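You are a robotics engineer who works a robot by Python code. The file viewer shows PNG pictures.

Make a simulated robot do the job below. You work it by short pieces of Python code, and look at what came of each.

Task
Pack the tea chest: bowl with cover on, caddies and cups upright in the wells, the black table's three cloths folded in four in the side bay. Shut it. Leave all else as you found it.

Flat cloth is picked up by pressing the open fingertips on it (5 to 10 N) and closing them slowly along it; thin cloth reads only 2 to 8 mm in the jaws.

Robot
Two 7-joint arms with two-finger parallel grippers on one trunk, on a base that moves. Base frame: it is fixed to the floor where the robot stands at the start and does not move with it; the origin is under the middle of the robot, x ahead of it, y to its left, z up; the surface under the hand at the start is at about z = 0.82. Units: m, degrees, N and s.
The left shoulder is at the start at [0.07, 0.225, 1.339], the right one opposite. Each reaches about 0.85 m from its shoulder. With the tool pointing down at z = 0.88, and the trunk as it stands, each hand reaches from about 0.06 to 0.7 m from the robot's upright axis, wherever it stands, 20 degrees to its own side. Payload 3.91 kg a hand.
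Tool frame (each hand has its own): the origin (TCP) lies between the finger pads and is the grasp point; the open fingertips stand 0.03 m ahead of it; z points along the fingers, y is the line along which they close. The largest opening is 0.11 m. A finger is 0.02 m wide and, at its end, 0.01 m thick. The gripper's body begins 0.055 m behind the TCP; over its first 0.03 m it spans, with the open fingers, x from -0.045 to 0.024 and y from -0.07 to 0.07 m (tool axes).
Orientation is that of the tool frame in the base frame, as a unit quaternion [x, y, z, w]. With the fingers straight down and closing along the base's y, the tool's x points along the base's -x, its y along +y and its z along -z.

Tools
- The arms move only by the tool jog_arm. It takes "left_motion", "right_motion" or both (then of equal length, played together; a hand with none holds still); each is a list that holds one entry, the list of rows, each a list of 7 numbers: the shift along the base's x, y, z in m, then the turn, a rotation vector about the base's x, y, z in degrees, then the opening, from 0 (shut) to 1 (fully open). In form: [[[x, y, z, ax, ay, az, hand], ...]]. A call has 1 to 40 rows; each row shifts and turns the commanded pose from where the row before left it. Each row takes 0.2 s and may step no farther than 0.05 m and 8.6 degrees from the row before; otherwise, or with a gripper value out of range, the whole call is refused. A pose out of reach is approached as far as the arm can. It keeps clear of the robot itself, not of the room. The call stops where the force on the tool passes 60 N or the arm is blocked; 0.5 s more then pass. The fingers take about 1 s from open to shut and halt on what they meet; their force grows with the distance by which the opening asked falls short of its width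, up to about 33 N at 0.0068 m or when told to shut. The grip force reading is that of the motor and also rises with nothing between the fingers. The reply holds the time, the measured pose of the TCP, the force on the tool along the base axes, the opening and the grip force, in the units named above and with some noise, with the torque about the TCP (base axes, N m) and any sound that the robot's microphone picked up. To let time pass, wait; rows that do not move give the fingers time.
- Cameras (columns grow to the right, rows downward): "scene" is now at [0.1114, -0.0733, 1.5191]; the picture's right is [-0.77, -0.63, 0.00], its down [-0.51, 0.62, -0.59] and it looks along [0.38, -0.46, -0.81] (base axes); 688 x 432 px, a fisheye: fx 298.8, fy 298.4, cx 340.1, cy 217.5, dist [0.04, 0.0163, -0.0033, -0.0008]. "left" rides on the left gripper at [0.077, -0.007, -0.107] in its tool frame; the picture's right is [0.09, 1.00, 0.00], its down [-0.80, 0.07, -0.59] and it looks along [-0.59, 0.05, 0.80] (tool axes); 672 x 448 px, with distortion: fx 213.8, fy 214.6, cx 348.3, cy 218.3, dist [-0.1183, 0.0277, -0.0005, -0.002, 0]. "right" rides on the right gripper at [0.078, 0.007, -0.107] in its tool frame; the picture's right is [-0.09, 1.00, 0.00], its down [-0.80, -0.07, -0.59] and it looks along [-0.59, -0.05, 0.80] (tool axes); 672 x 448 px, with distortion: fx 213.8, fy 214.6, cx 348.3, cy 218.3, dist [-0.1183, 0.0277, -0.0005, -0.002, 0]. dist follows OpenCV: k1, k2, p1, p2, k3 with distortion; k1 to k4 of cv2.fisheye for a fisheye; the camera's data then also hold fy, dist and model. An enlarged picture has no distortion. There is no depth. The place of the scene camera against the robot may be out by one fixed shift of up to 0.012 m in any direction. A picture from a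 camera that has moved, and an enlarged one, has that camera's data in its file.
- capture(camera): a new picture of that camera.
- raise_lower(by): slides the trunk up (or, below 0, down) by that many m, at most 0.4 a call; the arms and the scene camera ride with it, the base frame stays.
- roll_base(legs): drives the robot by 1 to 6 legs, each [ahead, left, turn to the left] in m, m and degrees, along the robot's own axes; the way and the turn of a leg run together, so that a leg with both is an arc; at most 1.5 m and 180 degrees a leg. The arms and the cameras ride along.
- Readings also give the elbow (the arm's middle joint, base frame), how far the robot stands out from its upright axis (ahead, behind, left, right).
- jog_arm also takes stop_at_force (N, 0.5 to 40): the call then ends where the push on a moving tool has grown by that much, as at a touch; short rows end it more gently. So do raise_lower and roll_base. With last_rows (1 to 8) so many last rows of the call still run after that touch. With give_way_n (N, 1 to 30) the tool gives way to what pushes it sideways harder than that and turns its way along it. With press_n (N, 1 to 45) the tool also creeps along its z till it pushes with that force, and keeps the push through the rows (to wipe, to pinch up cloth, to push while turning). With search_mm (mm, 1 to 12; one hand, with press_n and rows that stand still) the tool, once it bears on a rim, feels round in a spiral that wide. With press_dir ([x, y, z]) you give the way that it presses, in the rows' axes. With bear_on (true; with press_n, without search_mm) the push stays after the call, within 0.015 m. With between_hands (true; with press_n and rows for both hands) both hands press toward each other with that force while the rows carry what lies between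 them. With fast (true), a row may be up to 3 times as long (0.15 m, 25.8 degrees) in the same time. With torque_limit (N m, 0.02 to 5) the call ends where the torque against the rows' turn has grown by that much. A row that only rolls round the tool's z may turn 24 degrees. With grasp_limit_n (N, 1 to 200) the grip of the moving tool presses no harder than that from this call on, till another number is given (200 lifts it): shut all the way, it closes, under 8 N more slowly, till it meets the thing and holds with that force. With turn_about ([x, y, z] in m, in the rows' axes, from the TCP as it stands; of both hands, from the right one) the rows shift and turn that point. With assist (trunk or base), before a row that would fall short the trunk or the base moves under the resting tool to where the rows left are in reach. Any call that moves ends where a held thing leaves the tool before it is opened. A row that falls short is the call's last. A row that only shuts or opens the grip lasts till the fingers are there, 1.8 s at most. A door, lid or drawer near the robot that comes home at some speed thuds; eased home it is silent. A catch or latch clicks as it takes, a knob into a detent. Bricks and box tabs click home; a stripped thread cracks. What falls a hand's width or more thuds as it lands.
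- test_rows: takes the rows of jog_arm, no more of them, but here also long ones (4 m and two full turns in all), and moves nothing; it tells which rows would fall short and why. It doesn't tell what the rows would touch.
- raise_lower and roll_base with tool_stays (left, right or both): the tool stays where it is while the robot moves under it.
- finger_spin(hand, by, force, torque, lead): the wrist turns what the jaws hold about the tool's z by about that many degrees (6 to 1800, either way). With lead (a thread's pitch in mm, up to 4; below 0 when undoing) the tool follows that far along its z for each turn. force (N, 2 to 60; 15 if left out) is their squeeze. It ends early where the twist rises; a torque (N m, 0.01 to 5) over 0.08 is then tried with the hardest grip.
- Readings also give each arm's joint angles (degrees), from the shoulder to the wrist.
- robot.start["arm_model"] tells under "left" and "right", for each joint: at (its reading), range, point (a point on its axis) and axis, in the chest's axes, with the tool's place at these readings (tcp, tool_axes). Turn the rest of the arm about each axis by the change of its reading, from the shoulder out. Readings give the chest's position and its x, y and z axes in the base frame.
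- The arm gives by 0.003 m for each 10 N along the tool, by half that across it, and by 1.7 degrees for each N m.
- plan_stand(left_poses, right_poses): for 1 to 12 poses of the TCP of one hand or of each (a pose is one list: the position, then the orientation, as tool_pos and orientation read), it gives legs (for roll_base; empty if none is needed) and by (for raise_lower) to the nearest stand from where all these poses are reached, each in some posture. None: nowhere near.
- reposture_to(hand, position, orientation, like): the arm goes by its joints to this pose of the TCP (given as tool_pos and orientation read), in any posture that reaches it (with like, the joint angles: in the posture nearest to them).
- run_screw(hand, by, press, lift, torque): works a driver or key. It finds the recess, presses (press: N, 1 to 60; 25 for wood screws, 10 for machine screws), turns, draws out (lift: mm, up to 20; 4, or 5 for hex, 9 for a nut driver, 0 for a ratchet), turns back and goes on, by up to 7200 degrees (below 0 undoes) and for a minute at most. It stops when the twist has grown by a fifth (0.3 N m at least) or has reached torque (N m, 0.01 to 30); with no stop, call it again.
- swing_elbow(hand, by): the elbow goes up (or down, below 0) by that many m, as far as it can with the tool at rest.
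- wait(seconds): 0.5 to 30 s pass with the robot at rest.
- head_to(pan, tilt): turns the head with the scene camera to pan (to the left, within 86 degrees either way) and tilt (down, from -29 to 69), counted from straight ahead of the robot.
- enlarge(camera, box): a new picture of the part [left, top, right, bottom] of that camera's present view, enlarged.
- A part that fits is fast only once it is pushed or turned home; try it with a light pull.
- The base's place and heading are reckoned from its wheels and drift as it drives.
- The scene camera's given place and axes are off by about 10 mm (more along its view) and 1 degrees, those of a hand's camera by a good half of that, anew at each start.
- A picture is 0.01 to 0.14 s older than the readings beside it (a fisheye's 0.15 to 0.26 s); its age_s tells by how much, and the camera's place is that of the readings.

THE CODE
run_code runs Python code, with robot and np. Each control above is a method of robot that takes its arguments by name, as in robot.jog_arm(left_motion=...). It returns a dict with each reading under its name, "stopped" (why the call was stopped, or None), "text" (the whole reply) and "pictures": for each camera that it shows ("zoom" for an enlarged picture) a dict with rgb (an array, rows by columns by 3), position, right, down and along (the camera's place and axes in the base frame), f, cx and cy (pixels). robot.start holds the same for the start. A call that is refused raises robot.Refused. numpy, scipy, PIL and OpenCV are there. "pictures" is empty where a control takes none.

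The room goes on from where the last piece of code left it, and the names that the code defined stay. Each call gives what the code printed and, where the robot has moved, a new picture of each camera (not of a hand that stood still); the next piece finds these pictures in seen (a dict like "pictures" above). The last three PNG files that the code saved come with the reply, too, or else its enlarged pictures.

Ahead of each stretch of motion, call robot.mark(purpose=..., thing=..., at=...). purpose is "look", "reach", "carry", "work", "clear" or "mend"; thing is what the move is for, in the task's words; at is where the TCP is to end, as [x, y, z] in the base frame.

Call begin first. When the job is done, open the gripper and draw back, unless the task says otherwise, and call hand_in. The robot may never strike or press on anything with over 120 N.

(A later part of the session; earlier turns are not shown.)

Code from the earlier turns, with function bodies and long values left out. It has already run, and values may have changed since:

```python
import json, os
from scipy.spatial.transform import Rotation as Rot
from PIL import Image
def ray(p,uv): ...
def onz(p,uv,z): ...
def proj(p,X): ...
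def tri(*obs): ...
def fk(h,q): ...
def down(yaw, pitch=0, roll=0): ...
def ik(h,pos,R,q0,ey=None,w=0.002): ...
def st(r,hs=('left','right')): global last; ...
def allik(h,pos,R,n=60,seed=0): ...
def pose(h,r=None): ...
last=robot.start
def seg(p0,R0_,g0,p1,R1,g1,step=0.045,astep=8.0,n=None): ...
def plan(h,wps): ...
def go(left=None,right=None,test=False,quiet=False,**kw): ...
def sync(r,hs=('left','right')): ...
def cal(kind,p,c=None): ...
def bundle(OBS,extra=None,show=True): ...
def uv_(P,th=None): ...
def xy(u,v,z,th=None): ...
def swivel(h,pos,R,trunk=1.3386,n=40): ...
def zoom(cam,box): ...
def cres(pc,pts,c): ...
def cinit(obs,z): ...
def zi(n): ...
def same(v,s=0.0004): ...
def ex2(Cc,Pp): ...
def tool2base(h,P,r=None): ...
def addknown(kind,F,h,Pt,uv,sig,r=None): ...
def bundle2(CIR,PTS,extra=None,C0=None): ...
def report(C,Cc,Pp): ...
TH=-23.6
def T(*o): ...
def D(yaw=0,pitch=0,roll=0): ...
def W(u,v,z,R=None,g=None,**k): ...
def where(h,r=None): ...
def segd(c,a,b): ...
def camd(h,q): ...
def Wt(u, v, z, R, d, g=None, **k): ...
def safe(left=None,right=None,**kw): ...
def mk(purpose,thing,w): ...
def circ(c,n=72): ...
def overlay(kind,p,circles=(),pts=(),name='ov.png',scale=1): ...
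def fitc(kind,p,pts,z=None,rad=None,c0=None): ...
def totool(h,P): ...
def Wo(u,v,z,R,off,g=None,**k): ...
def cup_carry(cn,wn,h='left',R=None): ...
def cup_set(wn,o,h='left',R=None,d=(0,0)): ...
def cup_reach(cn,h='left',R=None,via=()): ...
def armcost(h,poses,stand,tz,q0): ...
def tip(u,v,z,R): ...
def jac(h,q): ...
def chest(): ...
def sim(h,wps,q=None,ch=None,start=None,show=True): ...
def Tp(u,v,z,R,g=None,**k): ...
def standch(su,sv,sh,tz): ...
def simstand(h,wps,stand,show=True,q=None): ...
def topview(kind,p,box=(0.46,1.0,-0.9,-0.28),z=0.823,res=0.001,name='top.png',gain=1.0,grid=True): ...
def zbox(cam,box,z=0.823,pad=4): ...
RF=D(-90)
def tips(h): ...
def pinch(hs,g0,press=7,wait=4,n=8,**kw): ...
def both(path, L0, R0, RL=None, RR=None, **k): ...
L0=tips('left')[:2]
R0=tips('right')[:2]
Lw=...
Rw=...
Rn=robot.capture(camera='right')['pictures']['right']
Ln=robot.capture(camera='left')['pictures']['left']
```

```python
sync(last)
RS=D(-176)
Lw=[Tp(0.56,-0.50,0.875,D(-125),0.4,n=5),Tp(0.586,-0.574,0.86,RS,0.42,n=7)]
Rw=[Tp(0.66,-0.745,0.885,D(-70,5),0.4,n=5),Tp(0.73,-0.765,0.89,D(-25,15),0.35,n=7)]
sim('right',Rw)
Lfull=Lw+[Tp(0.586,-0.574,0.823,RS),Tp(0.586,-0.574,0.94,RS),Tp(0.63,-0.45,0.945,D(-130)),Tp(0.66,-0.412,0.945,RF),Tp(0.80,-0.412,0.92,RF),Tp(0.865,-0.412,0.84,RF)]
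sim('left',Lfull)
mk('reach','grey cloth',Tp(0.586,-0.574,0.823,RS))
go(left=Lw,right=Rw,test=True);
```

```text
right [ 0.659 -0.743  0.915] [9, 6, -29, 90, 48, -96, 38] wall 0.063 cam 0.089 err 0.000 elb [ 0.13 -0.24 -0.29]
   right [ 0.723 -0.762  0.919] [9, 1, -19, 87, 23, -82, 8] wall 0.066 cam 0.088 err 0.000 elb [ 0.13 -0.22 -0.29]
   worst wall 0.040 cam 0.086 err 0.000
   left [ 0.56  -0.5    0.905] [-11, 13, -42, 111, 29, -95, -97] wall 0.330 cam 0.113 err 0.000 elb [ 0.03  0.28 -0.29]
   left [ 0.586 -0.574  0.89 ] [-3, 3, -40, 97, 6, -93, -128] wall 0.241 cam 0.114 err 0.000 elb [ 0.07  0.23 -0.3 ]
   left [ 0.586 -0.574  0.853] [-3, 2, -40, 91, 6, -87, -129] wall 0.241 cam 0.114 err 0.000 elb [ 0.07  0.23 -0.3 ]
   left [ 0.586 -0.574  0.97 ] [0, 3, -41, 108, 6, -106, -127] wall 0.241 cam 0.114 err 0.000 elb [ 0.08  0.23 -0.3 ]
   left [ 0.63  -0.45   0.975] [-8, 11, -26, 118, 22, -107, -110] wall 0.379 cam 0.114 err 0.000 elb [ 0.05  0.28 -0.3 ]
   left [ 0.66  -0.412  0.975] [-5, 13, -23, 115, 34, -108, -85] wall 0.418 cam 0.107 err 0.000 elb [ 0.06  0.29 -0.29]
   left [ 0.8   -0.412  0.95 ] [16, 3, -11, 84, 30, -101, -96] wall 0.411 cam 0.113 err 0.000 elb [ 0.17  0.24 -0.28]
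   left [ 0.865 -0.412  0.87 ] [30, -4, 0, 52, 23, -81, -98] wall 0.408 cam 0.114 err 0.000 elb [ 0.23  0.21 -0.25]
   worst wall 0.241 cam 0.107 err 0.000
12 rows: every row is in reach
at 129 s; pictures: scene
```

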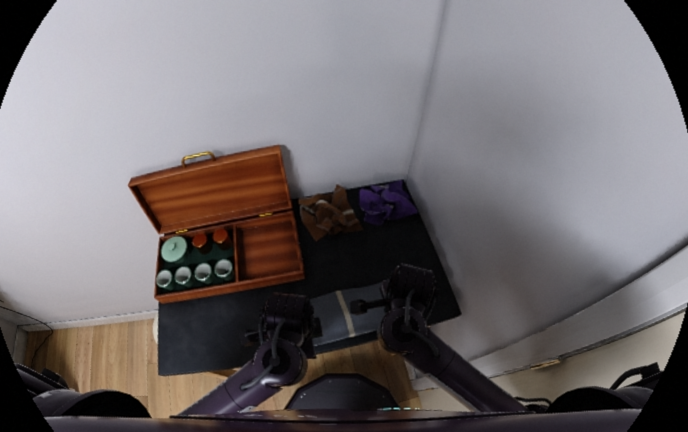

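```python
r=safe(left=Lw,right=Rw)
Ln=robot.capture(camera='left')['pictures']['left']
topview('left',Ln,name='b.png',res=0.0006,gain=1.5,box=(0.48,0.75,-0.8,-0.38),z=0.824)
print(tips('left'))
```

```text
t=132.9 stopped=None
 left pos [ 0.3075 -0.7614  0.89  ] F [-0.9 -0.7 -0.8] w 0.0473 gf 0.1 elbow [ 0.219 -0.41   1.08 ] q [  -3.    3.  -39.   98.    2.  -93. -126.]
 right pos [ 0.3571 -0.9887  0.9179] F [ 0.  -0.7  1.9] w 0.0375 gf 0.2 elbow [-0.006 -0.813  1.087] q [  8.   2. -19.  88.  22. -82.   9.] | ["left joints allow a turn about the tool's z of: [110.0, -130.0]", "right joints allow a turn about the tool's z of: [70.0, -340.0]"]
[ 0.5865 -0.5745  0.86  ]
at 133 s; pictures: scene, right, left, b.png
```

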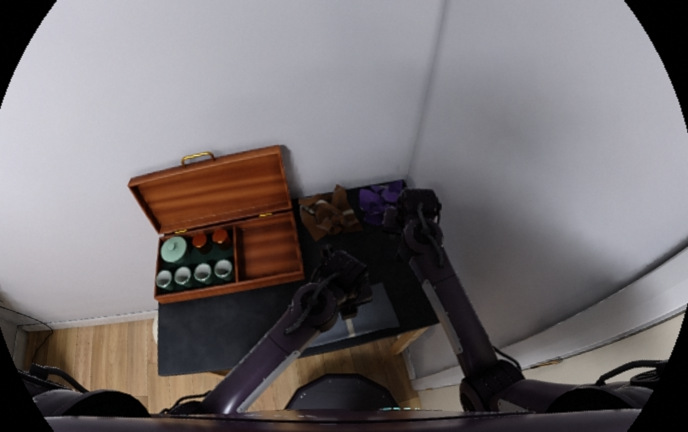

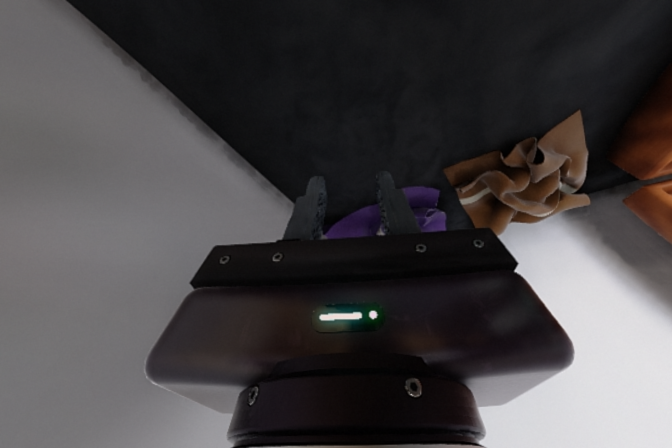

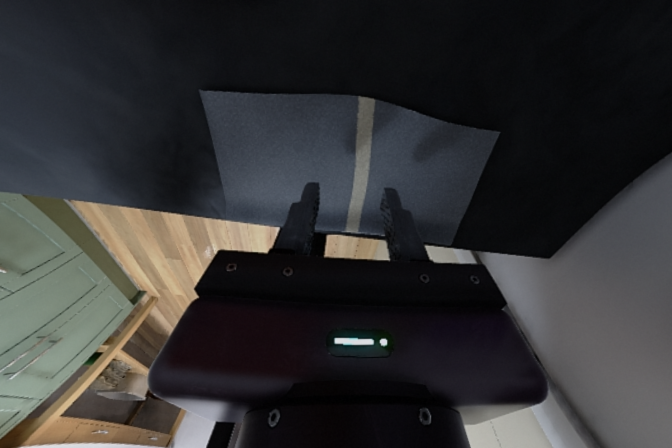

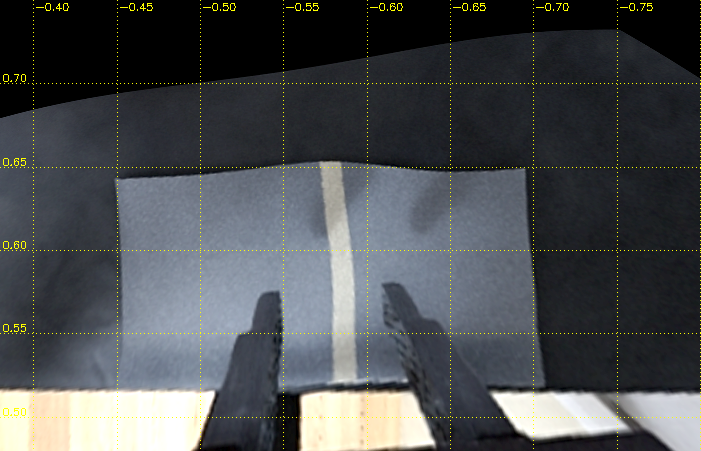

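```python
sync(last)
r=safe(left=[Tp(0.587,-0.5745,0.84,RS,n=1),Tp(0.587,-0.5745,0.8265,RS,n=2)],quiet=True)
mk('work','grey cloth',Tp(0.587,-0.5745,0.823,RS))
r=pinch(('left',),0.42,press=8)
Za=zoom('left',[170,70,530,310])
```

```text
t=143.2 stopped=None
 left pos [ 0.3084 -0.7619  0.8522] F [-1.7 -0.5  7.1] w 0.0067 gf 9.1 elbow [ 0.218 -0.411  1.08 ] q [  -3.    3.  -39.   92.    1.  -87. -125.] | ["left joints allow a turn about the tool's z of: [190.0, -130.0]"]
left tips [ 0.5878 -0.5749  0.8222]
at 143 s; pictures: scene, left, 289_zoom.png
```

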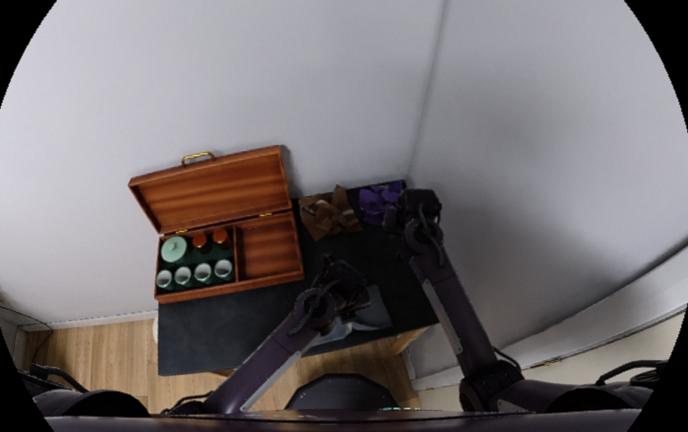

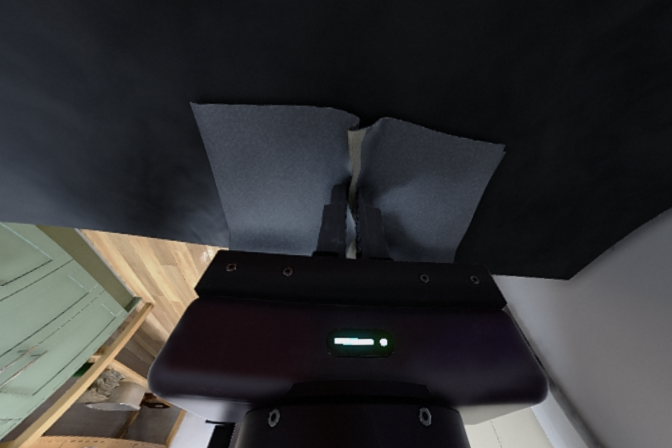

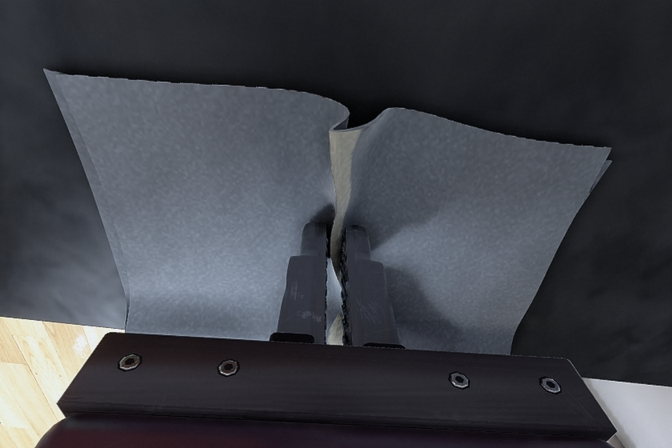

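```python
p=tips('left')
r=safe(left=[dict(n=3),Tp(p[0],p[1],0.86,RS,n=3),Tp(p[0],p[1],0.91,RS,n=3),Tp(p[0]+0.003,p[1]+0.005,0.945,RS,n=2)])
Za=zoom('left',[200,60,500,280]);Zb=zoom('scene',[290,240,410,360])
```

```text
t=145.9 stopped=None
 left pos [ 0.3127 -0.7573  0.9711] F [ 0.2 -0.6 -1.1] w 0.0020 gf 32.3 elbow [ 0.218 -0.417  1.08 ] q [  -3.    2.  -38.  110.   -1. -106. -124.] | ["left joints allow a turn about the tool's z of: [60.0, -90.0]"]
at 146 s; pictures: scene, left, 293_zoom.png, 294_zoom.png
```

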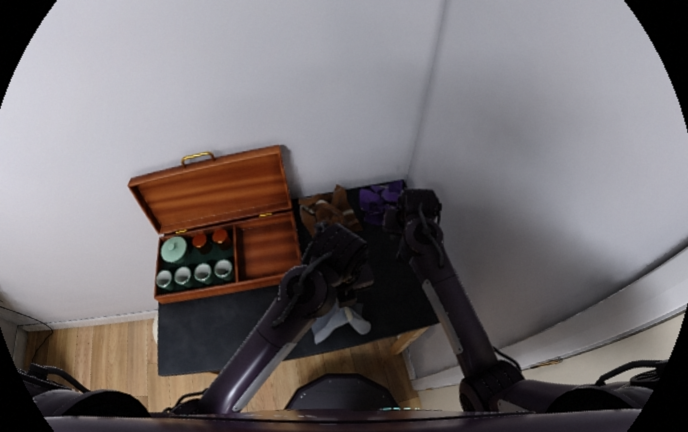

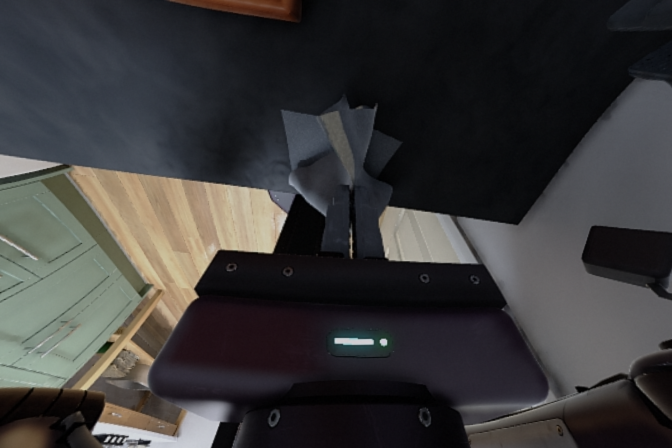

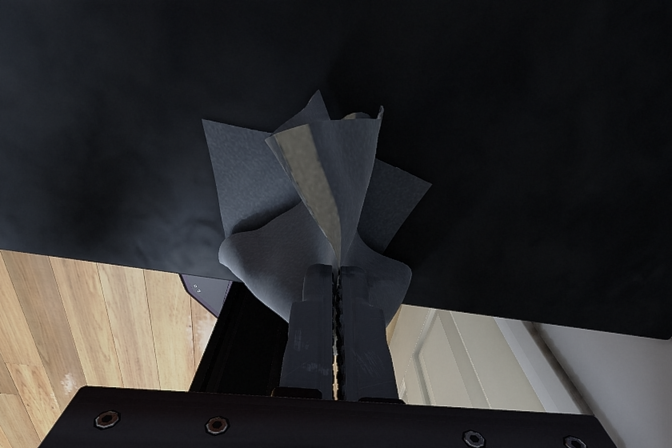

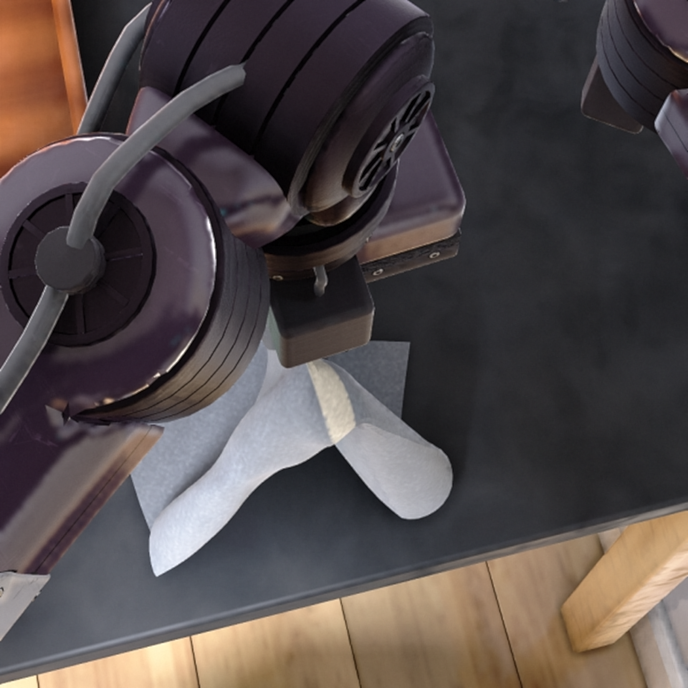

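```python
za=cal('left',Za);zb=cal('scene',Zb)
print('left cam corners',uv_(onz(za,[(203,120),(430,185),(318,92),(380,108)],0.823)))
print('scene',uv_(onz(zb,[(409,342),(132,475),(156,575),(410,520)],0.823)))
print(T((za,(430,185)),(zb,(409,342))))
print(sorted(os.listdir('pics'))[-12:])
im=Image.open('pics/289_zoom.png');print(im.info)
```

```text
left cam corners [[ 0.6212 -0.4862  0.823 ]
 [ 0.6048 -0.6312  0.823 ]
 [ 0.6458 -0.5522  0.823 ]
 [ 0.6432 -0.5891  0.823 ]]
scene [[ 0.6053 -0.6323  0.823 ]
 [ 0.5763 -0.4941  0.823 ]
 [ 0.5326 -0.4969  0.823 ]
 [ 0.5287 -0.611   0.823 ]]
(array([ 0.605 , -0.6317,  0.8235]), [0.0006, 0.0006])
['290_scene.json', '290_scene.png', '293_zoom.json', '293_zoom.png', '294_zoom.json', '294_zoom.png', '295_left.json', '295_left.png', '295_right.json', '295_right.png', '295_scene.json', '295_scene.png']
{}
at 146 s; pictures: none, as the robot has not moved
```

```python
sync(last,['left'])
mk('mend','grey cloth',Tp(0.58,-0.5735,0.83,RS))
r=safe(left=[Tp(0.588,-0.572,0.90,RS,n=3),Tp(0.583,-0.5735,0.86,RS,n=4),Tp(0.58,-0.5735,0.833,RS,n=3)])
Za=zoom('left',[170,70,530,310])
```

```text
t=148.6 stopped=None
 left pos [ 0.3015 -0.7581  0.8634] F [-1.4  0.5  2.9] w 0.0020 gf 32.8 elbow [ 0.217 -0.405  1.08 ] q [  -4.    4.  -39.   95.   -2.  -89. -121.] | ["left joints allow a turn about the tool's z of: [130.0, -160.0]"]
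at 149 s; pictures: scene, left, 298_zoom.png
```

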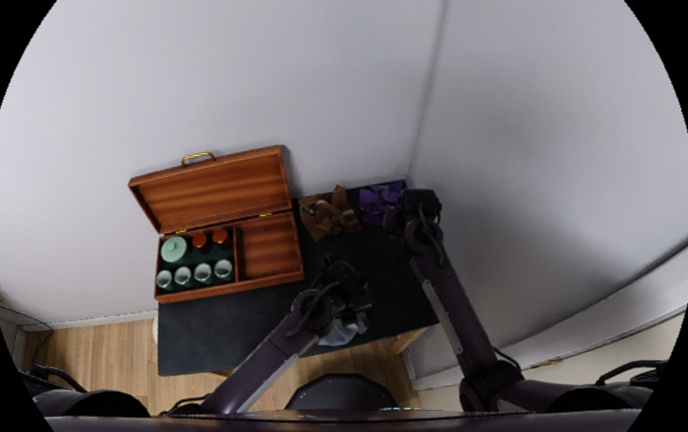

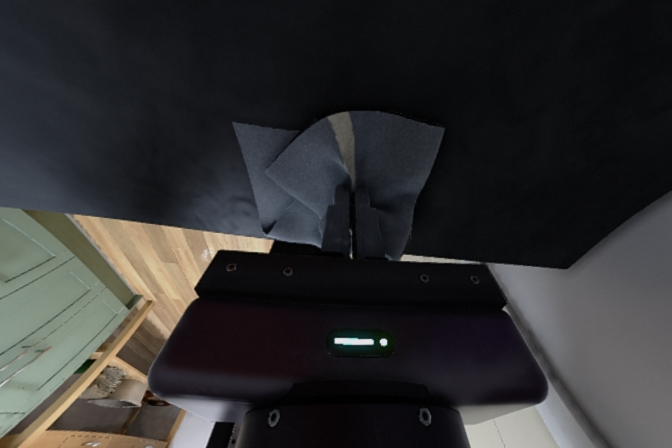

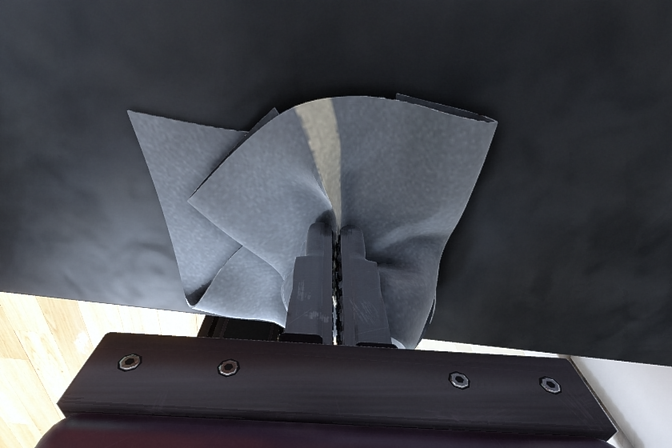

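```python
sync(last,['left'])
mk('mend','grey cloth',Tp(0.60,-0.43,0.89,RF))
r=safe(left=[Tp(0.58,-0.5735,0.838,RS,0.25,n=2),Tp(0.58,-0.5735,0.875,RS,0.32,n=2),Tp(0.60,-0.43,0.895,D(-110),n=8)])
Za=zoom('left',[220,90,460,270]);Zb=zbox('scene',(0.48,0.70,-0.70,-0.45));Image.fromarray(Za['rgb']).save('a.png');Image.fromarray(Zb['rgb']).save('b.png');topview('scene',Zb,name='c.png',res=0.0004,box=(0.48,0.70,-0.70,-0.45))
```

```text
t=151.4 stopped=None
 left pos [ 0.3781 -0.6337  0.9248] F [-2.  -1.1 -1.3] w 0.0350 gf 0.2 elbow [ 0.194 -0.329  1.094] q [-17.  12. -24. 117.  25. -97. -94.] | ["left joints allow a turn about the tool's z of: [120.0, -60.0]"]
at 151 s; pictures: scene, left, a.png, b.png, c.png
```

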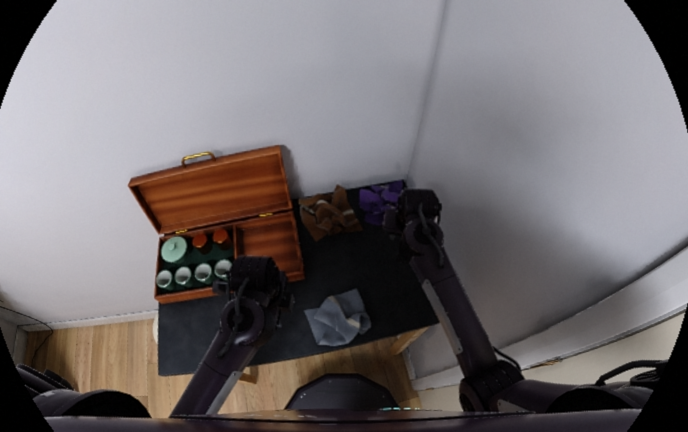

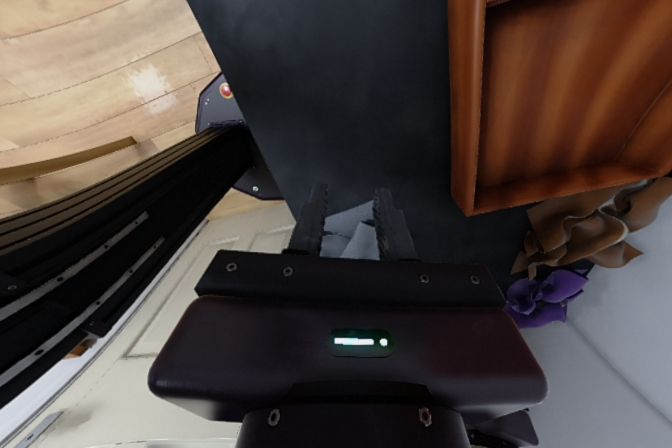

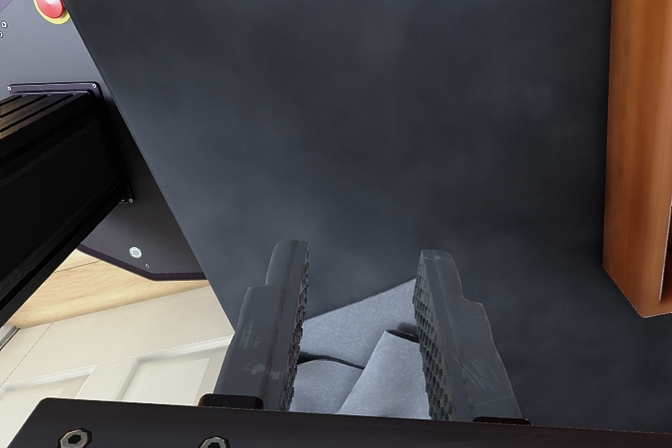

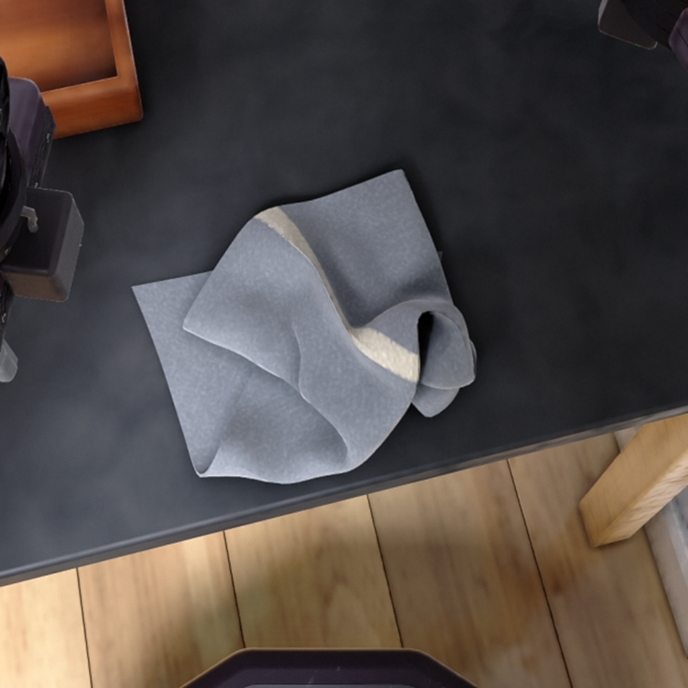

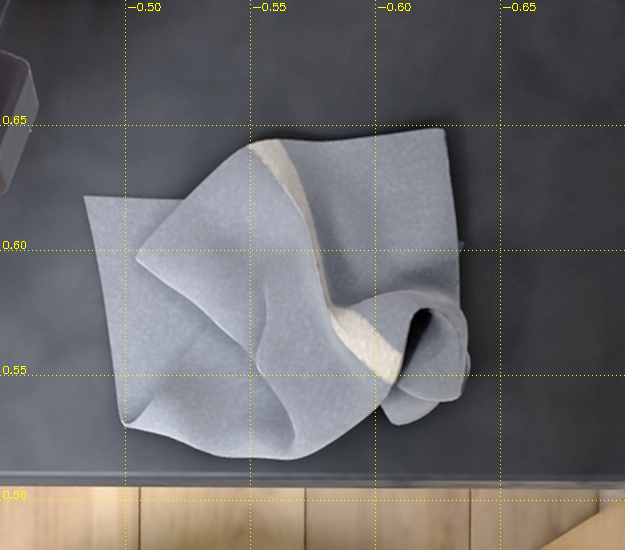

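```python
sync(last)
RR=D(90)
Rw=[Tp(0.68,-0.71,0.865,D(15,10),0.3),Tp(0.60,-0.665,0.86,RR,0.3)]
sim('right',Rw)
mk('mend','grey cloth',Rw[-1])
r=safe(right=Rw)
Za=zoom('right',[240,110,460,260])
```

```text
right [ 0.675 -0.711  0.895] [0, -3, -12, 93, -1, -83, -16] wall 0.101 cam 0.086 err 0.000 elb [ 0.08 -0.2  -0.3 ]
   right [ 0.6   -0.665  0.89 ] [-6, -1, -15, 98, -34, -93, -55] wall 0.102 cam 0.097 err 0.000 elb [ 0.06 -0.21 -0.3 ]
   worst wall 0.067 cam 0.085 err 0.000
t=155.1 stopped=None
 right pos [ 0.2836 -0.8498  0.8895] F [ 1.  -1.7  0.4] w 0.0345 gf 0.0 elbow [-0.057 -0.759  1.081] q [ -6.  -1. -16.  98. -34. -94. -54.] | ["right joints allow a turn about the tool's z of: [310.0, -150.0]"]
at 155 s; pictures: scene, right, 308_zoom.png
```

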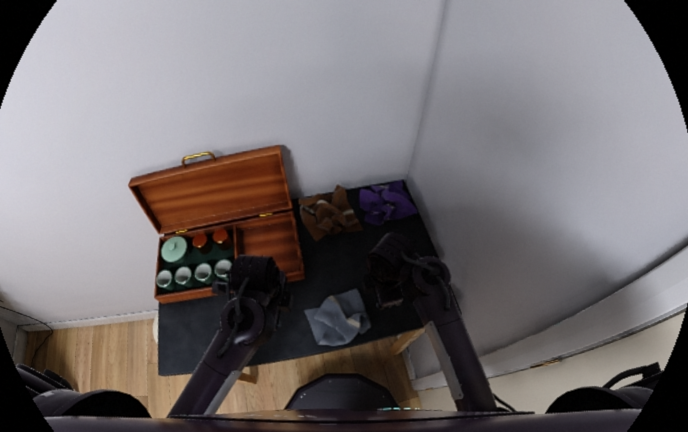

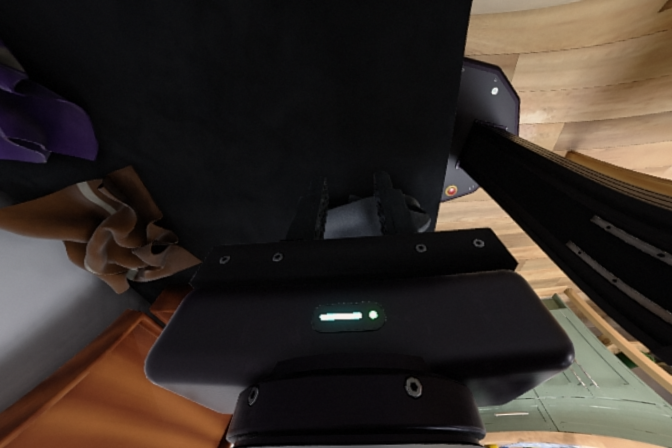

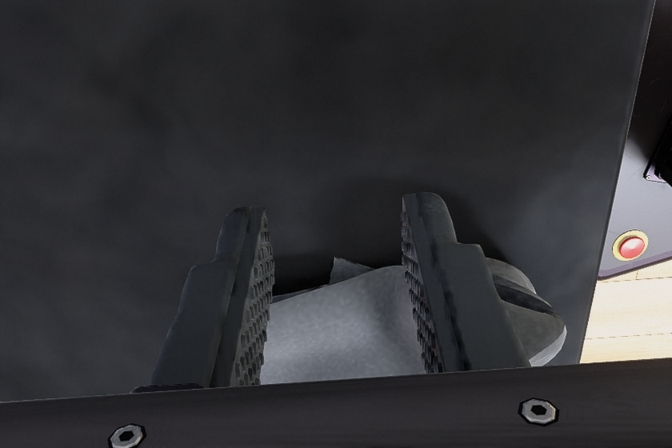

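```python
Zc=zoom('right',[320,180,400,235]);im=(255*np.clip((Zc['rgb']/255.)**0.7*1.3,0,1)).astype(np.uint8);Image.fromarray(im).save('a.png')
za=cal('right',Za)
print('tip',uv_(onz(za,[(333,258),(330,283),(375,268)],0.8225)))
for z in (0.823,0.828,0.833,0.838): print(z,uv_(onz(za,[(275,302),(330,285),(395,266)],z)).round(3).tolist())
zb=cal('scene',Zb)
for z in (0.823,0.828,0.833,0.838): print('scene edge',z,uv_(onz(zb,[(403,170),(425,222),(440,260),(450,298)],z)).round(3).tolist())
Zd=zoom('scene',[330,280,385,335]);Image.fromarray(Zd['rgb']).save('b.png')
```

```text
tip [[ 0.603  -0.636   0.8225]
 [ 0.6049 -0.626   0.8225]
 [ 0.5888 -0.6307  0.8225]]
0.823 [[0.625, -0.62, 0.823], [0.605, -0.625, 0.823], [0.582, -0.631, 0.823]]
0.828 [[0.625, -0.623, 0.828], [0.605, -0.629, 0.828], [0.582, -0.634, 0.828]]
0.833 [[0.624, -0.627, 0.833], [0.604, -0.632, 0.833], [0.583, -0.637, 0.833]]
0.838 [[0.623, -0.63, 0.838], [0.604, -0.635, 0.838], [0.583, -0.64, 0.838]]
scene edge 0.823 [[0.648, -0.628, 0.823], [0.619, -0.631, 0.823], [0.599, -0.633, 0.823], [0.58, -0.633, 0.823]]
scene edge 0.828 [[0.646, -0.627, 0.828], [0.618, -0.631, 0.828], [0.598, -0.633, 0.828], [0.579, -0.632, 0.828]]
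scene edge 0.833 [[0.644, -0.626, 0.833], [0.616, -0.63, 0.833], [0.596, -0.632, 0.833], [0.578, -0.632, 0.833]]
scene edge 0.838 [[0.643, -0.626, 0.838], [0.615, -0.629, 0.838], [0.595, -0.631, 0.838], [0.577, -0.631, 0.838]]
at 155 s; pictures: a.png, b.png
```

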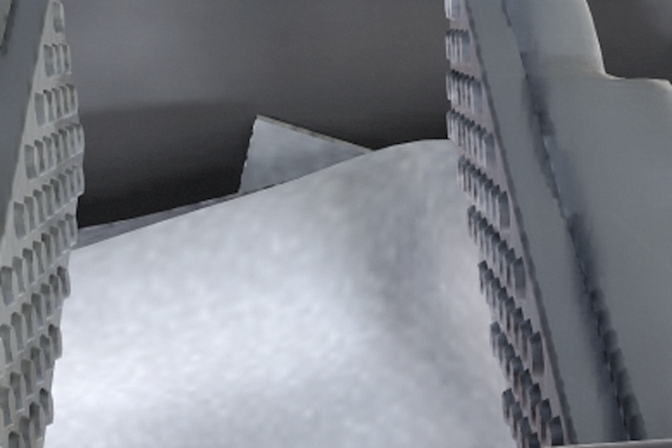

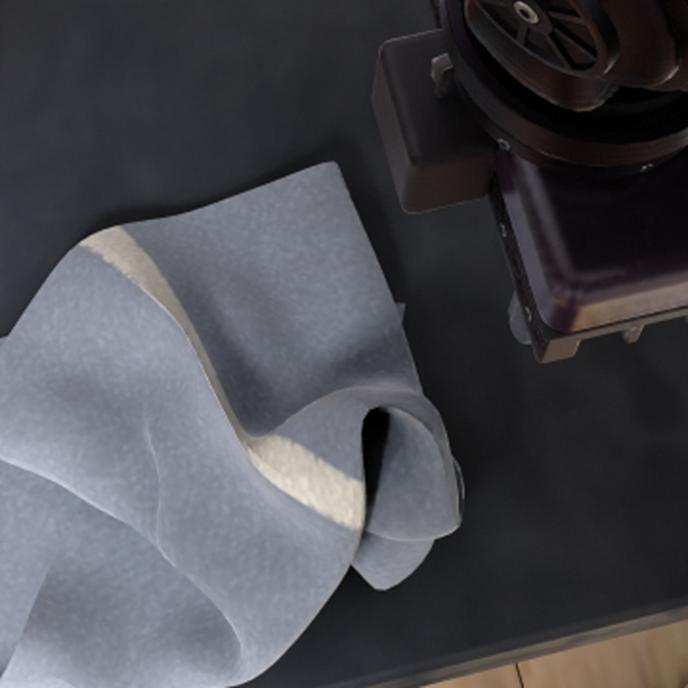

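```python
sync(last,['right'])
mk('mend','grey cloth',Tp(0.635,-0.69,0.822,RR))
r=safe(right=[Tp(0.593,-0.657,0.838,RR,0.0,n=3),Tp(0.593,-0.652,0.8248,RR,n=2),Tp(0.593,-0.618,0.8245,RR,n=4),Tp(0.593,-0.621,0.8235,RR,n=1)])
print(tips('right'))
Za=zoom('right',[270,130,430,250])
```

```text
t=157.4 stopped=None
 right pos [ 0.295  -0.8064  0.8534] F [-1.   0.7  1. ] w 0.0000 gf 25.8 elbow [-0.057 -0.781  1.081] q [ -3.   3. -27.  92. -30. -87. -47.] | ["right joints allow a turn about the tool's z of: [200.0, -250.0]"]
[ 0.5932 -0.6209  0.8234]
at 157 s; pictures: scene, right, 314_zoom.png
```

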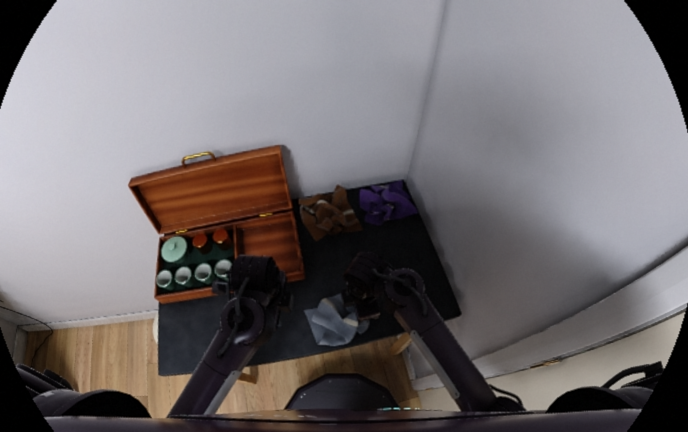

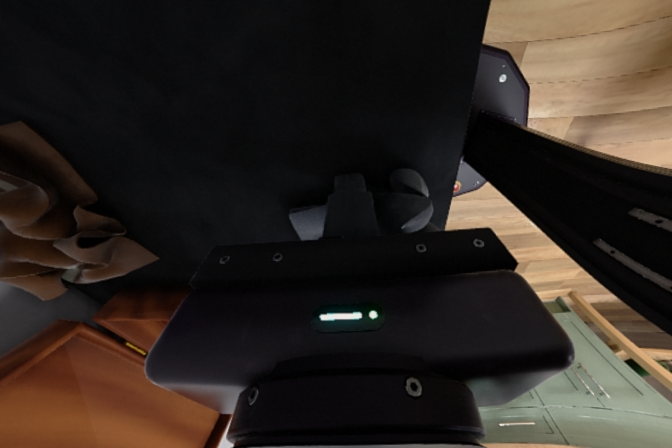

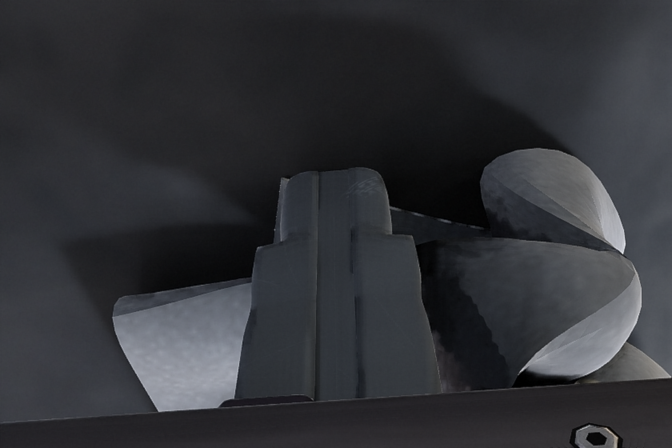

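```python
sync(last,['right'])
d=xy(0.045,-0.07,0)
rows=[[0,0,0,0,0,0,0]]*4+[[d[0]/8,d[1]/8,0,0,0,0,0]]*8
r=robot.jog_arm(right_motion=[rows],press_n=6);st(r,['right']);sync(r,['right']);p=tips('right');print(p)
r=safe(right=[Tp(p[0],p[1],0.83,RR,n=1),Tp(p[0]-0.015,p[1],0.85,RR,0.32,n=3)])
Za=zoom('right',[240,110,460,260]);Image.fromarray(Za['rgb']).save('a.png')
Zb=zbox('scene',(0.48,0.70,-0.75,-0.45));topview('scene',Zb,name='c.png',res=0.0004,box=(0.48,0.70,-0.75,-0.45))
topview('right',Za,name='b.png',res=0.0004,box=(0.48,0.70,-0.75,-0.45),gain=1.3)
```

```text
t=160.3 stopped=None
 right pos [ 0.3093 -0.8883  0.8514] F [0.3 2.1 4.6] w 0.0000 gf 25.6 elbow [-0.028 -0.795  1.082] q [  3.   2. -15.  85. -34. -86. -54.] | ["right joints allow a turn about the tool's z of: [190.0, -230.0]"]
[ 0.6391 -0.6901  0.8214]
t=161.5 stopped=None
 right pos [ 0.2946 -0.8829  0.8784] F [ 1.2 -1.   0.8] w 0.0357 gf 0.1 elbow [-0.039 -0.775  1.081] q [ -1.  -0. -12.  92. -36. -92. -55.] | ["right joints allow a turn about the tool's z of: [320.0, -160.0]"]
at 162 s; pictures: scene, right, a.png, c.png, b.png
```

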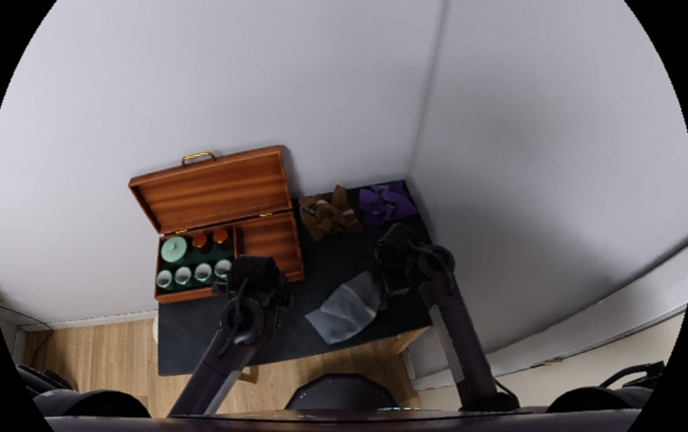

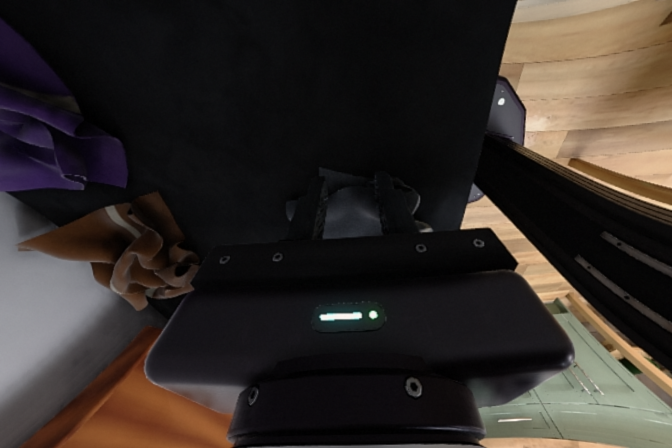

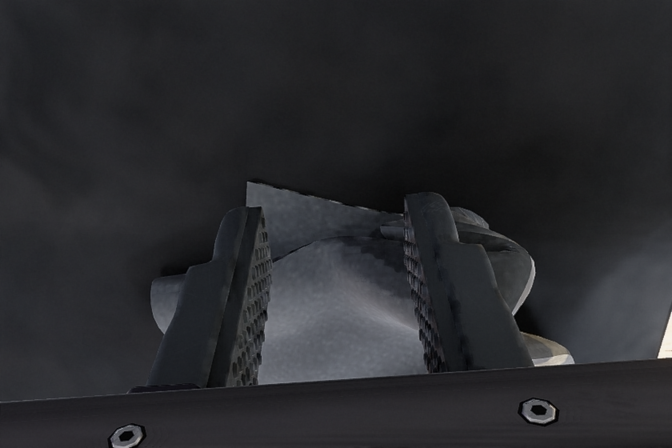

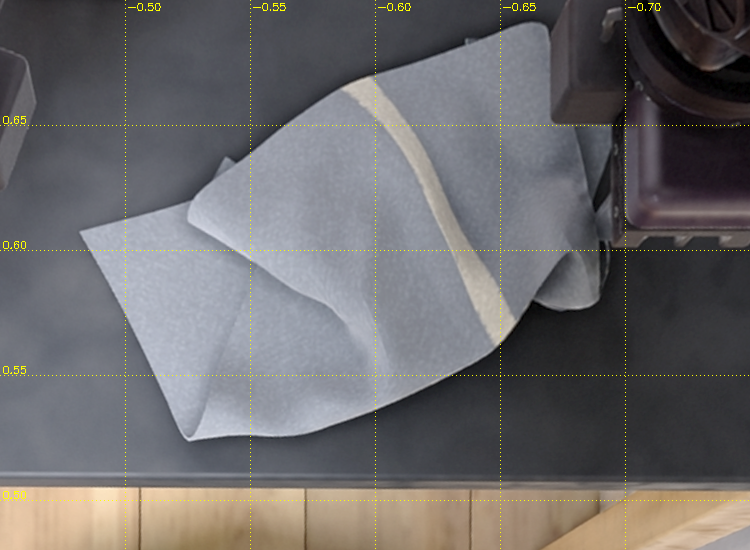

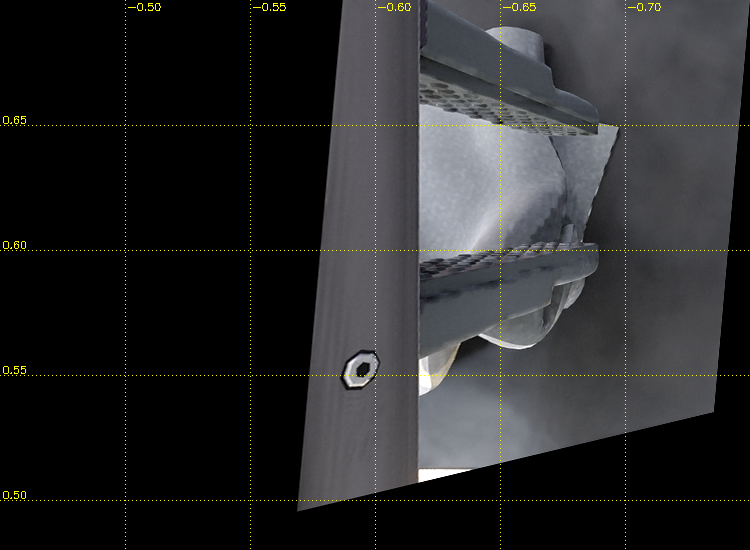

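```python
def tilt(R,ang,az=0):
    # lean the fingers by ang toward the table direction az (0: +u, 90: +v)
    a=np.radians(TH+az);return Rot.from_rotvec(np.radians(ang)*np.array([np.sin(a),-np.cos(a),0]))*R
print(uv_(tilt(D(0),20,0).apply([0,0,1])),uv_(tilt(D(0),20,90).apply([0,0,1])))
RL=D(-90);RR=D(90)
for tz,tl in ((1.381,22),(1.445,5)):
    print('trunk',tz)
    stand=(0.2487,-0.495,-13.4,tz)
    for h,R,v,p0,R0_,az in (('left',RL,-0.47,(0.589,-0.5045),D(-63),-20),('right',RR,-0.692,(0.629,-0.679),D(71),0)):
        w=[Tp(*p0,0.822,R0_),Tp(0.65,v,0.93,tilt(R,tl/2,az)),Tp(0.68,v,1.05,tilt(R,tl,az)),Tp(0.545,v,0.908,R),Tp(0.631,v,0.828,R)]
        simstand(h,w,stand)
```

```text
[[ 0.342   0.     -0.9397]] [[-0.      0.342  -0.9397]]
trunk 1.381
   left [ 0.589 -0.504  0.852] [-9, 3, -37, 96, 45, -86, -57] wall 0.326 cam 0.104 err 0.000 elb [ 0.03  0.23 -0.3 ]
   left [ 0.645 -0.468  0.959] [-8, 14, -33, 117, 35, -93, -76] wall 0.374 cam 0.109 err 0.000 elb [ 0.04  0.29 -0.29]
   left [ 0.669 -0.466  1.078] [1, 23, -36, 131, 34, -102, -68] wall 0.388 cam 0.101 err 0.000 elb [ 0.09  0.33 -0.28]
   left [ 0.545 -0.47   0.938] [-12, 21, -44, 121, 36, -99, -65] wall 0.360 cam 0.100 err 0.000 elb [ 0.02  0.32 -0.28]
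   left [ 0.631 -0.47   0.858] [-9, 3, -27, 97, 31, -88, -81] wall 0.360 cam 0.112 err 0.000 elb [ 0.04  0.24 -0.3 ]
   worst wall 0.326 cam 0.098 err 0.000
   right [ 0.629 -0.679  0.852] [0, 1, -17, 87, -26, -87, -42] wall 0.092 cam 0.094 err 0.000 elb [ 0.09 -0.22 -0.3 ]
   right [ 0.644 -0.692  0.959] [-4, -3, -10, 107, -38, -93, -57] wall 0.075 cam 0.098 err 0.000 elb [ 0.07 -0.21 -0.3 ]
   right [ 0.669 -0.692  1.078] [0, -11, -7, 120, -39, -102, -62] wall 0.075 cam 0.096 err 0.000 elb [ 0.08 -0.17 -0.29]
   right [ 0.545 -0.692  0.938] [-18, -6, -6, 115, -40, -101, -60] wall 0.075 cam 0.095 err 0.000 elb [-0.   -0.19 -0.29]
   right [ 0.631 -0.692  0.858] [1, 1, -13, 87, -35, -87, -55] wall 0.075 cam 0.101 err 0.000 elb [ 0.09 -0.22 -0.3 ]
   worst wall 0.075 cam 0.094 err 0.000
trunk 1.445
   left [ 0.589 -0.504  0.852] [-12, -7, -26, 84, 40, -72, -64] wall 0.325 cam 0.112 err 0.000 elb [ 0.02  0.18 -0.29]
   left [ 0.649 -0.47   0.96 ] [-7, 6, -28, 102, 33, -92, -81] wall 0.363 cam 0.111 err 0.000 elb [ 0.05  0.25 -0.3 ]
   left [ 0.678 -0.469  1.08 ] [4, 13, -31, 115, 32, -110, -75] wall 0.367 cam 0.101 err 0.000 elb [ 0.1   0.28 -0.29]
   left [ 0.545 -0.47   0.938] [-18, 13, -39, 110, 36, -88, -72] wall 0.360 cam 0.110 err 0.000 elb [-0.01  0.28 -0.29]
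   left [ 0.631 -0.47   0.858] [-9, -3, -20, 85, 25, -76, -81] wall 0.360 cam 0.113 err 0.000 elb [ 0.04  0.21 -0.3 ]
   worst wall 0.325 cam 0.101 err 0.000
   right [ 0.629 -0.679  0.852] [4, 4, -23, 74, -21, -75, -42] wall 0.076 cam 0.103 err 0.000 elb [ 0.1  -0.24 -0.3 ]
   right [ 0.649 -0.692  0.96 ] [2, -2, -11, 91, -38, -91, -55] wall 0.075 cam 0.099 err 0.000 elb [ 0.1  -0.21 -0.3 ]
   right [ 0.677 -0.692  1.08 ] [7, -13, -4, 103, -38, -110, -62] wall 0.075 cam 0.091 err 0.000 elb [ 0.12 -0.15 -0.29]
   right [ 0.545 -0.692  0.938] [-15, 3, -10, 105, -41, -89, -52] wall 0.075 cam 0.098 err 0.000 elb [ 0.01 -0.24 -0.29]
   right [ 0.631 -0.692  0.858] [6, 6, -22, 74, -32, -75, -51] wall 0.062 cam 0.107 err 0.000 elb [ 0.11 -0.25 -0.29]
   worst wall 0.062 cam 0.091 err 0.000
at 162 s; pictures: none, as the robot has not moved
```

```python
def pair(c,phi,z,s=0.09,tl=10,tr=10,lean=0,g=None,n=None):
    # phi: angle of the right->left line from +v toward +u; both close across that line, cameras outward
    e=np.array([np.sin(np.radians(phi)),np.cos(np.radians(phi))]);az=90-phi
    RLh=tilt(tilt(D(-90-phi),tl,az+180),lean,az-90);RRh=tilt(tilt(D(90-phi),tr,az),lean,az-90)
    k={} if n is None else dict(n=n)
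    return Tp(*(np.array(c)+e*s/2),z,RLh,g,**k),Tp(*(np.array(c)-e*s/2),z,RRh,g,**k)
def links(h,q,ch):
    o,Rb=ch;x,Rq,P=fk(h,q);S=[]
    for t in np.linspace(0,1,6): S.append((P[3]+(P[4]-P[3])*t,0.05))
    S+=[(P[4],0.055),(P[5],0.058),(P[6],0.045),(x+Rq@[0.088,0,-0.115],0.03),(x+Rq@[-0.02,0,-0.08],0.03),(x+Rq@[0,0.028,-0.08],0.028),(x+Rq@[0,-0.028,-0.08],0.028)]
    return np.array([Rb@a+o for a,b in S]),np.array([b for a,b in S])
def gap(ql,qr,ch):
    A,ra=links('left',ql,ch);B,rb=links('right',qr,ch)
    return (np.linalg.norm(A[:,None]-B[None],axis=2)-ra[:,None]-rb[None]).min()
def simpair(ws,stand=None,show=True):
    ch=standch(*stand) if stand else chest();q={h:np.array(last[h+'_joint angles'],float) for h in ('left','right')}
    for wl,wr in ws:
        out=''
        for h,w in (('left',wl),('right',wr)):
            x,Rq,P=fk(h,q[h]);q[h],wo=sim(h,[w],q=q[h],ch=ch,start=(ch[1]@x+ch[0],Rot.from_matrix(ch[1]@Rq)),show=False)
            out+=' %s %s wall %.3f cam %.3f err %.3f |'%(h[0],q[h].round(0).astype(int).tolist(),*wo)
        if show: print(out,'gap %.3f'%gap(q['left'],q['right'],ch))
    return q
for tz in (1.381,1.43):
  for phi,tl,tr in ((90,3,20),(70,5,18)):
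    print(tz,phi)
    simpair([pair((0.62,-0.58),0,0.86,s=0.2,tl=0,tr=0),pair((0.62,-0.57),phi,0.86,tl=tl,tr=tr),pair((0.62,-0.57),phi,0.823,tl=tl,tr=tr),pair((0.62,-0.57),phi,0.94,tl=tl,tr=tr),pair((0.65,-0.45),0,0.945),pair((0.80,-0.412),0,0.92),pair((0.86,-0.412),0,0.84)],(0.2487,-0.495,-13.4,tz))
```

```text
1.381 90
 l [-8, 7, -32, 103, 33, -93, -77] wall 0.350 cam 0.109 err 0.000 | r [-2, -2, -12, 94, -37, -93, -55] wall 0.087 cam 0.097 err 0.000 | gap 0.084
 l [6, -5, -25, 85, -8, -94, -133] wall 0.245 cam 0.110 err 0.000 | r [-4, 18, -60, 106, 32, -73, 17] wall 0.025 cam 0.090 err 0.000 | gap 0.015
 l [6, -5, -26, 78, -8, -88, -133] wall 0.245 cam 0.114 err 0.000 | r [-7, 16, -56, 100, 28, -66, 17] wall 0.031 cam 0.102 err 0.000 | gap 0.018
 l [6, -7, -24, 96, -9, -107, -133] wall 0.245 cam 0.114 err 0.000 | r [7, 23, -69, 118, 39, -87, 19] wall -0.011 cam 0.086 err 0.000 | gap 0.012
 l [-14, -3, -5, 120, 22, -104, -94] wall 0.252 cam 0.112 err 0.000 | r [3, -15, -31, 93, -9, -100, -62] wall -0.002 cam 0.080 err 0.000 | gap 0.029
 l [13, -4, 10, 89, 19, -100, -104] wall 0.457 cam 0.112 err 0.000 | r [49, -22, -26, 28, -52, -68, -16] wall 0.165 cam 0.085 err 0.010 | gap 0.035
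 l [26, -4, 18, 59, 15, -83, -106] wall 0.481 cam 0.114 err 0.000 | r [48, -22, -26, 19, -29, -57, -43] wall 0.164 cam 0.103 err 0.055 | gap 0.069
1.381 70
 l [-8, 7, -32, 103, 33, -93, -77] wall 0.350 cam 0.109 err 0.000 | r [-2, -2, -12, 94, -37, -93, -55] wall 0.087 cam 0.097 err 0.000 | gap 0.084
 l [3, -6, -23, 87, 0, -95, -123] wall 0.266 cam 0.110 err 0.000 | r [-16, 12, -38, 109, 9, -71, -2] wall 0.067 cam 0.091 err 0.000 | gap 0.035
 l [3, -6, -22, 81, -1, -89, -123] wall 0.266 cam 0.114 err 0.000 | r [-16, 10, -37, 102, 7, -66, -2] wall 0.069 cam 0.100 err 0.000 | gap 0.035
 l [4, -6, -23, 98, 0, -108, -122] wall 0.266 cam 0.114 err 0.000 | r [-13, 14, -41, 121, 11, -84, -1] wall 0.052 cam 0.083 err 0.000 | gap 0.034
 l [-14, -2, -6, 120, 24, -104, -95] wall 0.275 cam 0.112 err 0.000 | r [3, -17, -28, 92, -20, -101, -55] wall 0.062 cam 0.080 err 0.000 | gap 0.029
 l [13, -4, 9, 88, 20, -100, -105] wall 0.456 cam 0.112 err 0.000 | r [49, -22, -26, 28, -52, -68, -16] wall 0.165 cam 0.085 err 0.011 | gap 0.036
 l [26, -5, 18, 59, 16, -83, -107] wall 0.480 cam 0.114 err 0.000 | r [48, -22, -26, 19, -30, -57, -42] wall 0.164 cam 0.103 err 0.055 | gap 0.068
1.43 90
 l [-10, 2, -28, 94, 32, -84, -81] wall 0.350 cam 0.113 err 0.000 | r [0, 3, -17, 86, -34, -84, -52] wall 0.082 cam 0.100 err 0.000 | gap 0.084
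 l [7, -5, -25, 76, -11, -86, -130] wall 0.245 cam 0.113 err 0.000 | r [-13, 8, -49, 97, 35, -61, 2] wall 0.077 cam 0.099 err 0.000 | gap 0.023
 l [9, -5, -26, 68, -10, -80, -129] wall 0.245 cam 0.114 err 0.000 | r [-14, 5, -46, 90, 29, -55, 4] wall 0.090 cam 0.108 err 0.000 | gap 0.028
 l [5, -6, -24, 89, -12, -99, -130] wall 0.245 cam 0.114 err 0.000 | r [-3, 15, -62, 109, 53, -76, -3] wall 0.041 cam 0.093 err 0.000 | gap 0.015
 l [-16, -8, -2, 113, 19, -96, -96] wall 0.252 cam 0.113 err 0.000 | r [3, -14, -31, 86, -9, -93, -63] wall 0.046 cam 0.093 err 0.000 | gap 0.029
 l [13, -7, 14, 82, 15, -92, -103] wall 0.457 cam 0.113 err 0.000 | r [49, -22, -32, 21, -47, -61, -23] wall 0.166 cam 0.103 err 0.023 | gap 0.043
 l [29, -3, 21, 47, 10, -74, -104] wall 0.484 cam 0.114 err 0.000 | r [44, -22, -26, 19, -22, -54, -50] wall 0.165 cam 0.108 err 0.071 | gap 0.078
1.43 70
 l [-10, 2, -28, 94, 32, -84, -81] wall 0.350 cam 0.113 err 0.000 | r [0, 3, -17, 86, -34, -84, -52] wall 0.082 cam 0.100 err 0.000 | gap 0.084
 l [4, -6, -22, 78, -4, -87, -121] wall 0.266 cam 0.113 err 0.000 | r [-18, 6, -35, 100, 12, -63, -11] wall 0.085 cam 0.099 err 0.000 | gap 0.035
 l [5, -6, -22, 71, -4, -81, -121] wall 0.266 cam 0.114 err 0.000 | r [-17, 4, -33, 93, 10, -58, -11] wall 0.099 cam 0.107 err 0.000 | gap 0.035
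 l [3, -6, -22, 92, -4, -100, -120] wall 0.266 cam 0.114 err 0.000 | r [-16, 11, -40, 114, 18, -76, -11] wall 0.071 cam 0.094 err 0.000 | gap 0.035
 l [-16, -7, -2, 113, 20, -96, -97] wall 0.275 cam 0.113 err 0.000 | r [3, -14, -29, 86, -19, -93, -55] wall 0.077 cam 0.091 err 0.000 | gap 0.029
 l [13, -7, 13, 82, 16, -92, -104] wall 0.456 cam 0.113 err 0.000 | r [49, -22, -31, 21, -47, -61, -23] wall 0.166 cam 0.098 err 0.023 | gap 0.043
 l [29, -3, 21, 47, 11, -74, -104] wall 0.483 cam 0.114 err 0.000 | r [44, -22, -26, 19, -22, -54, -50] wall 0.165 cam 0.108 err 0.071 | gap 0.077
at 162 s; pictures: none, as the robot has not moved
```

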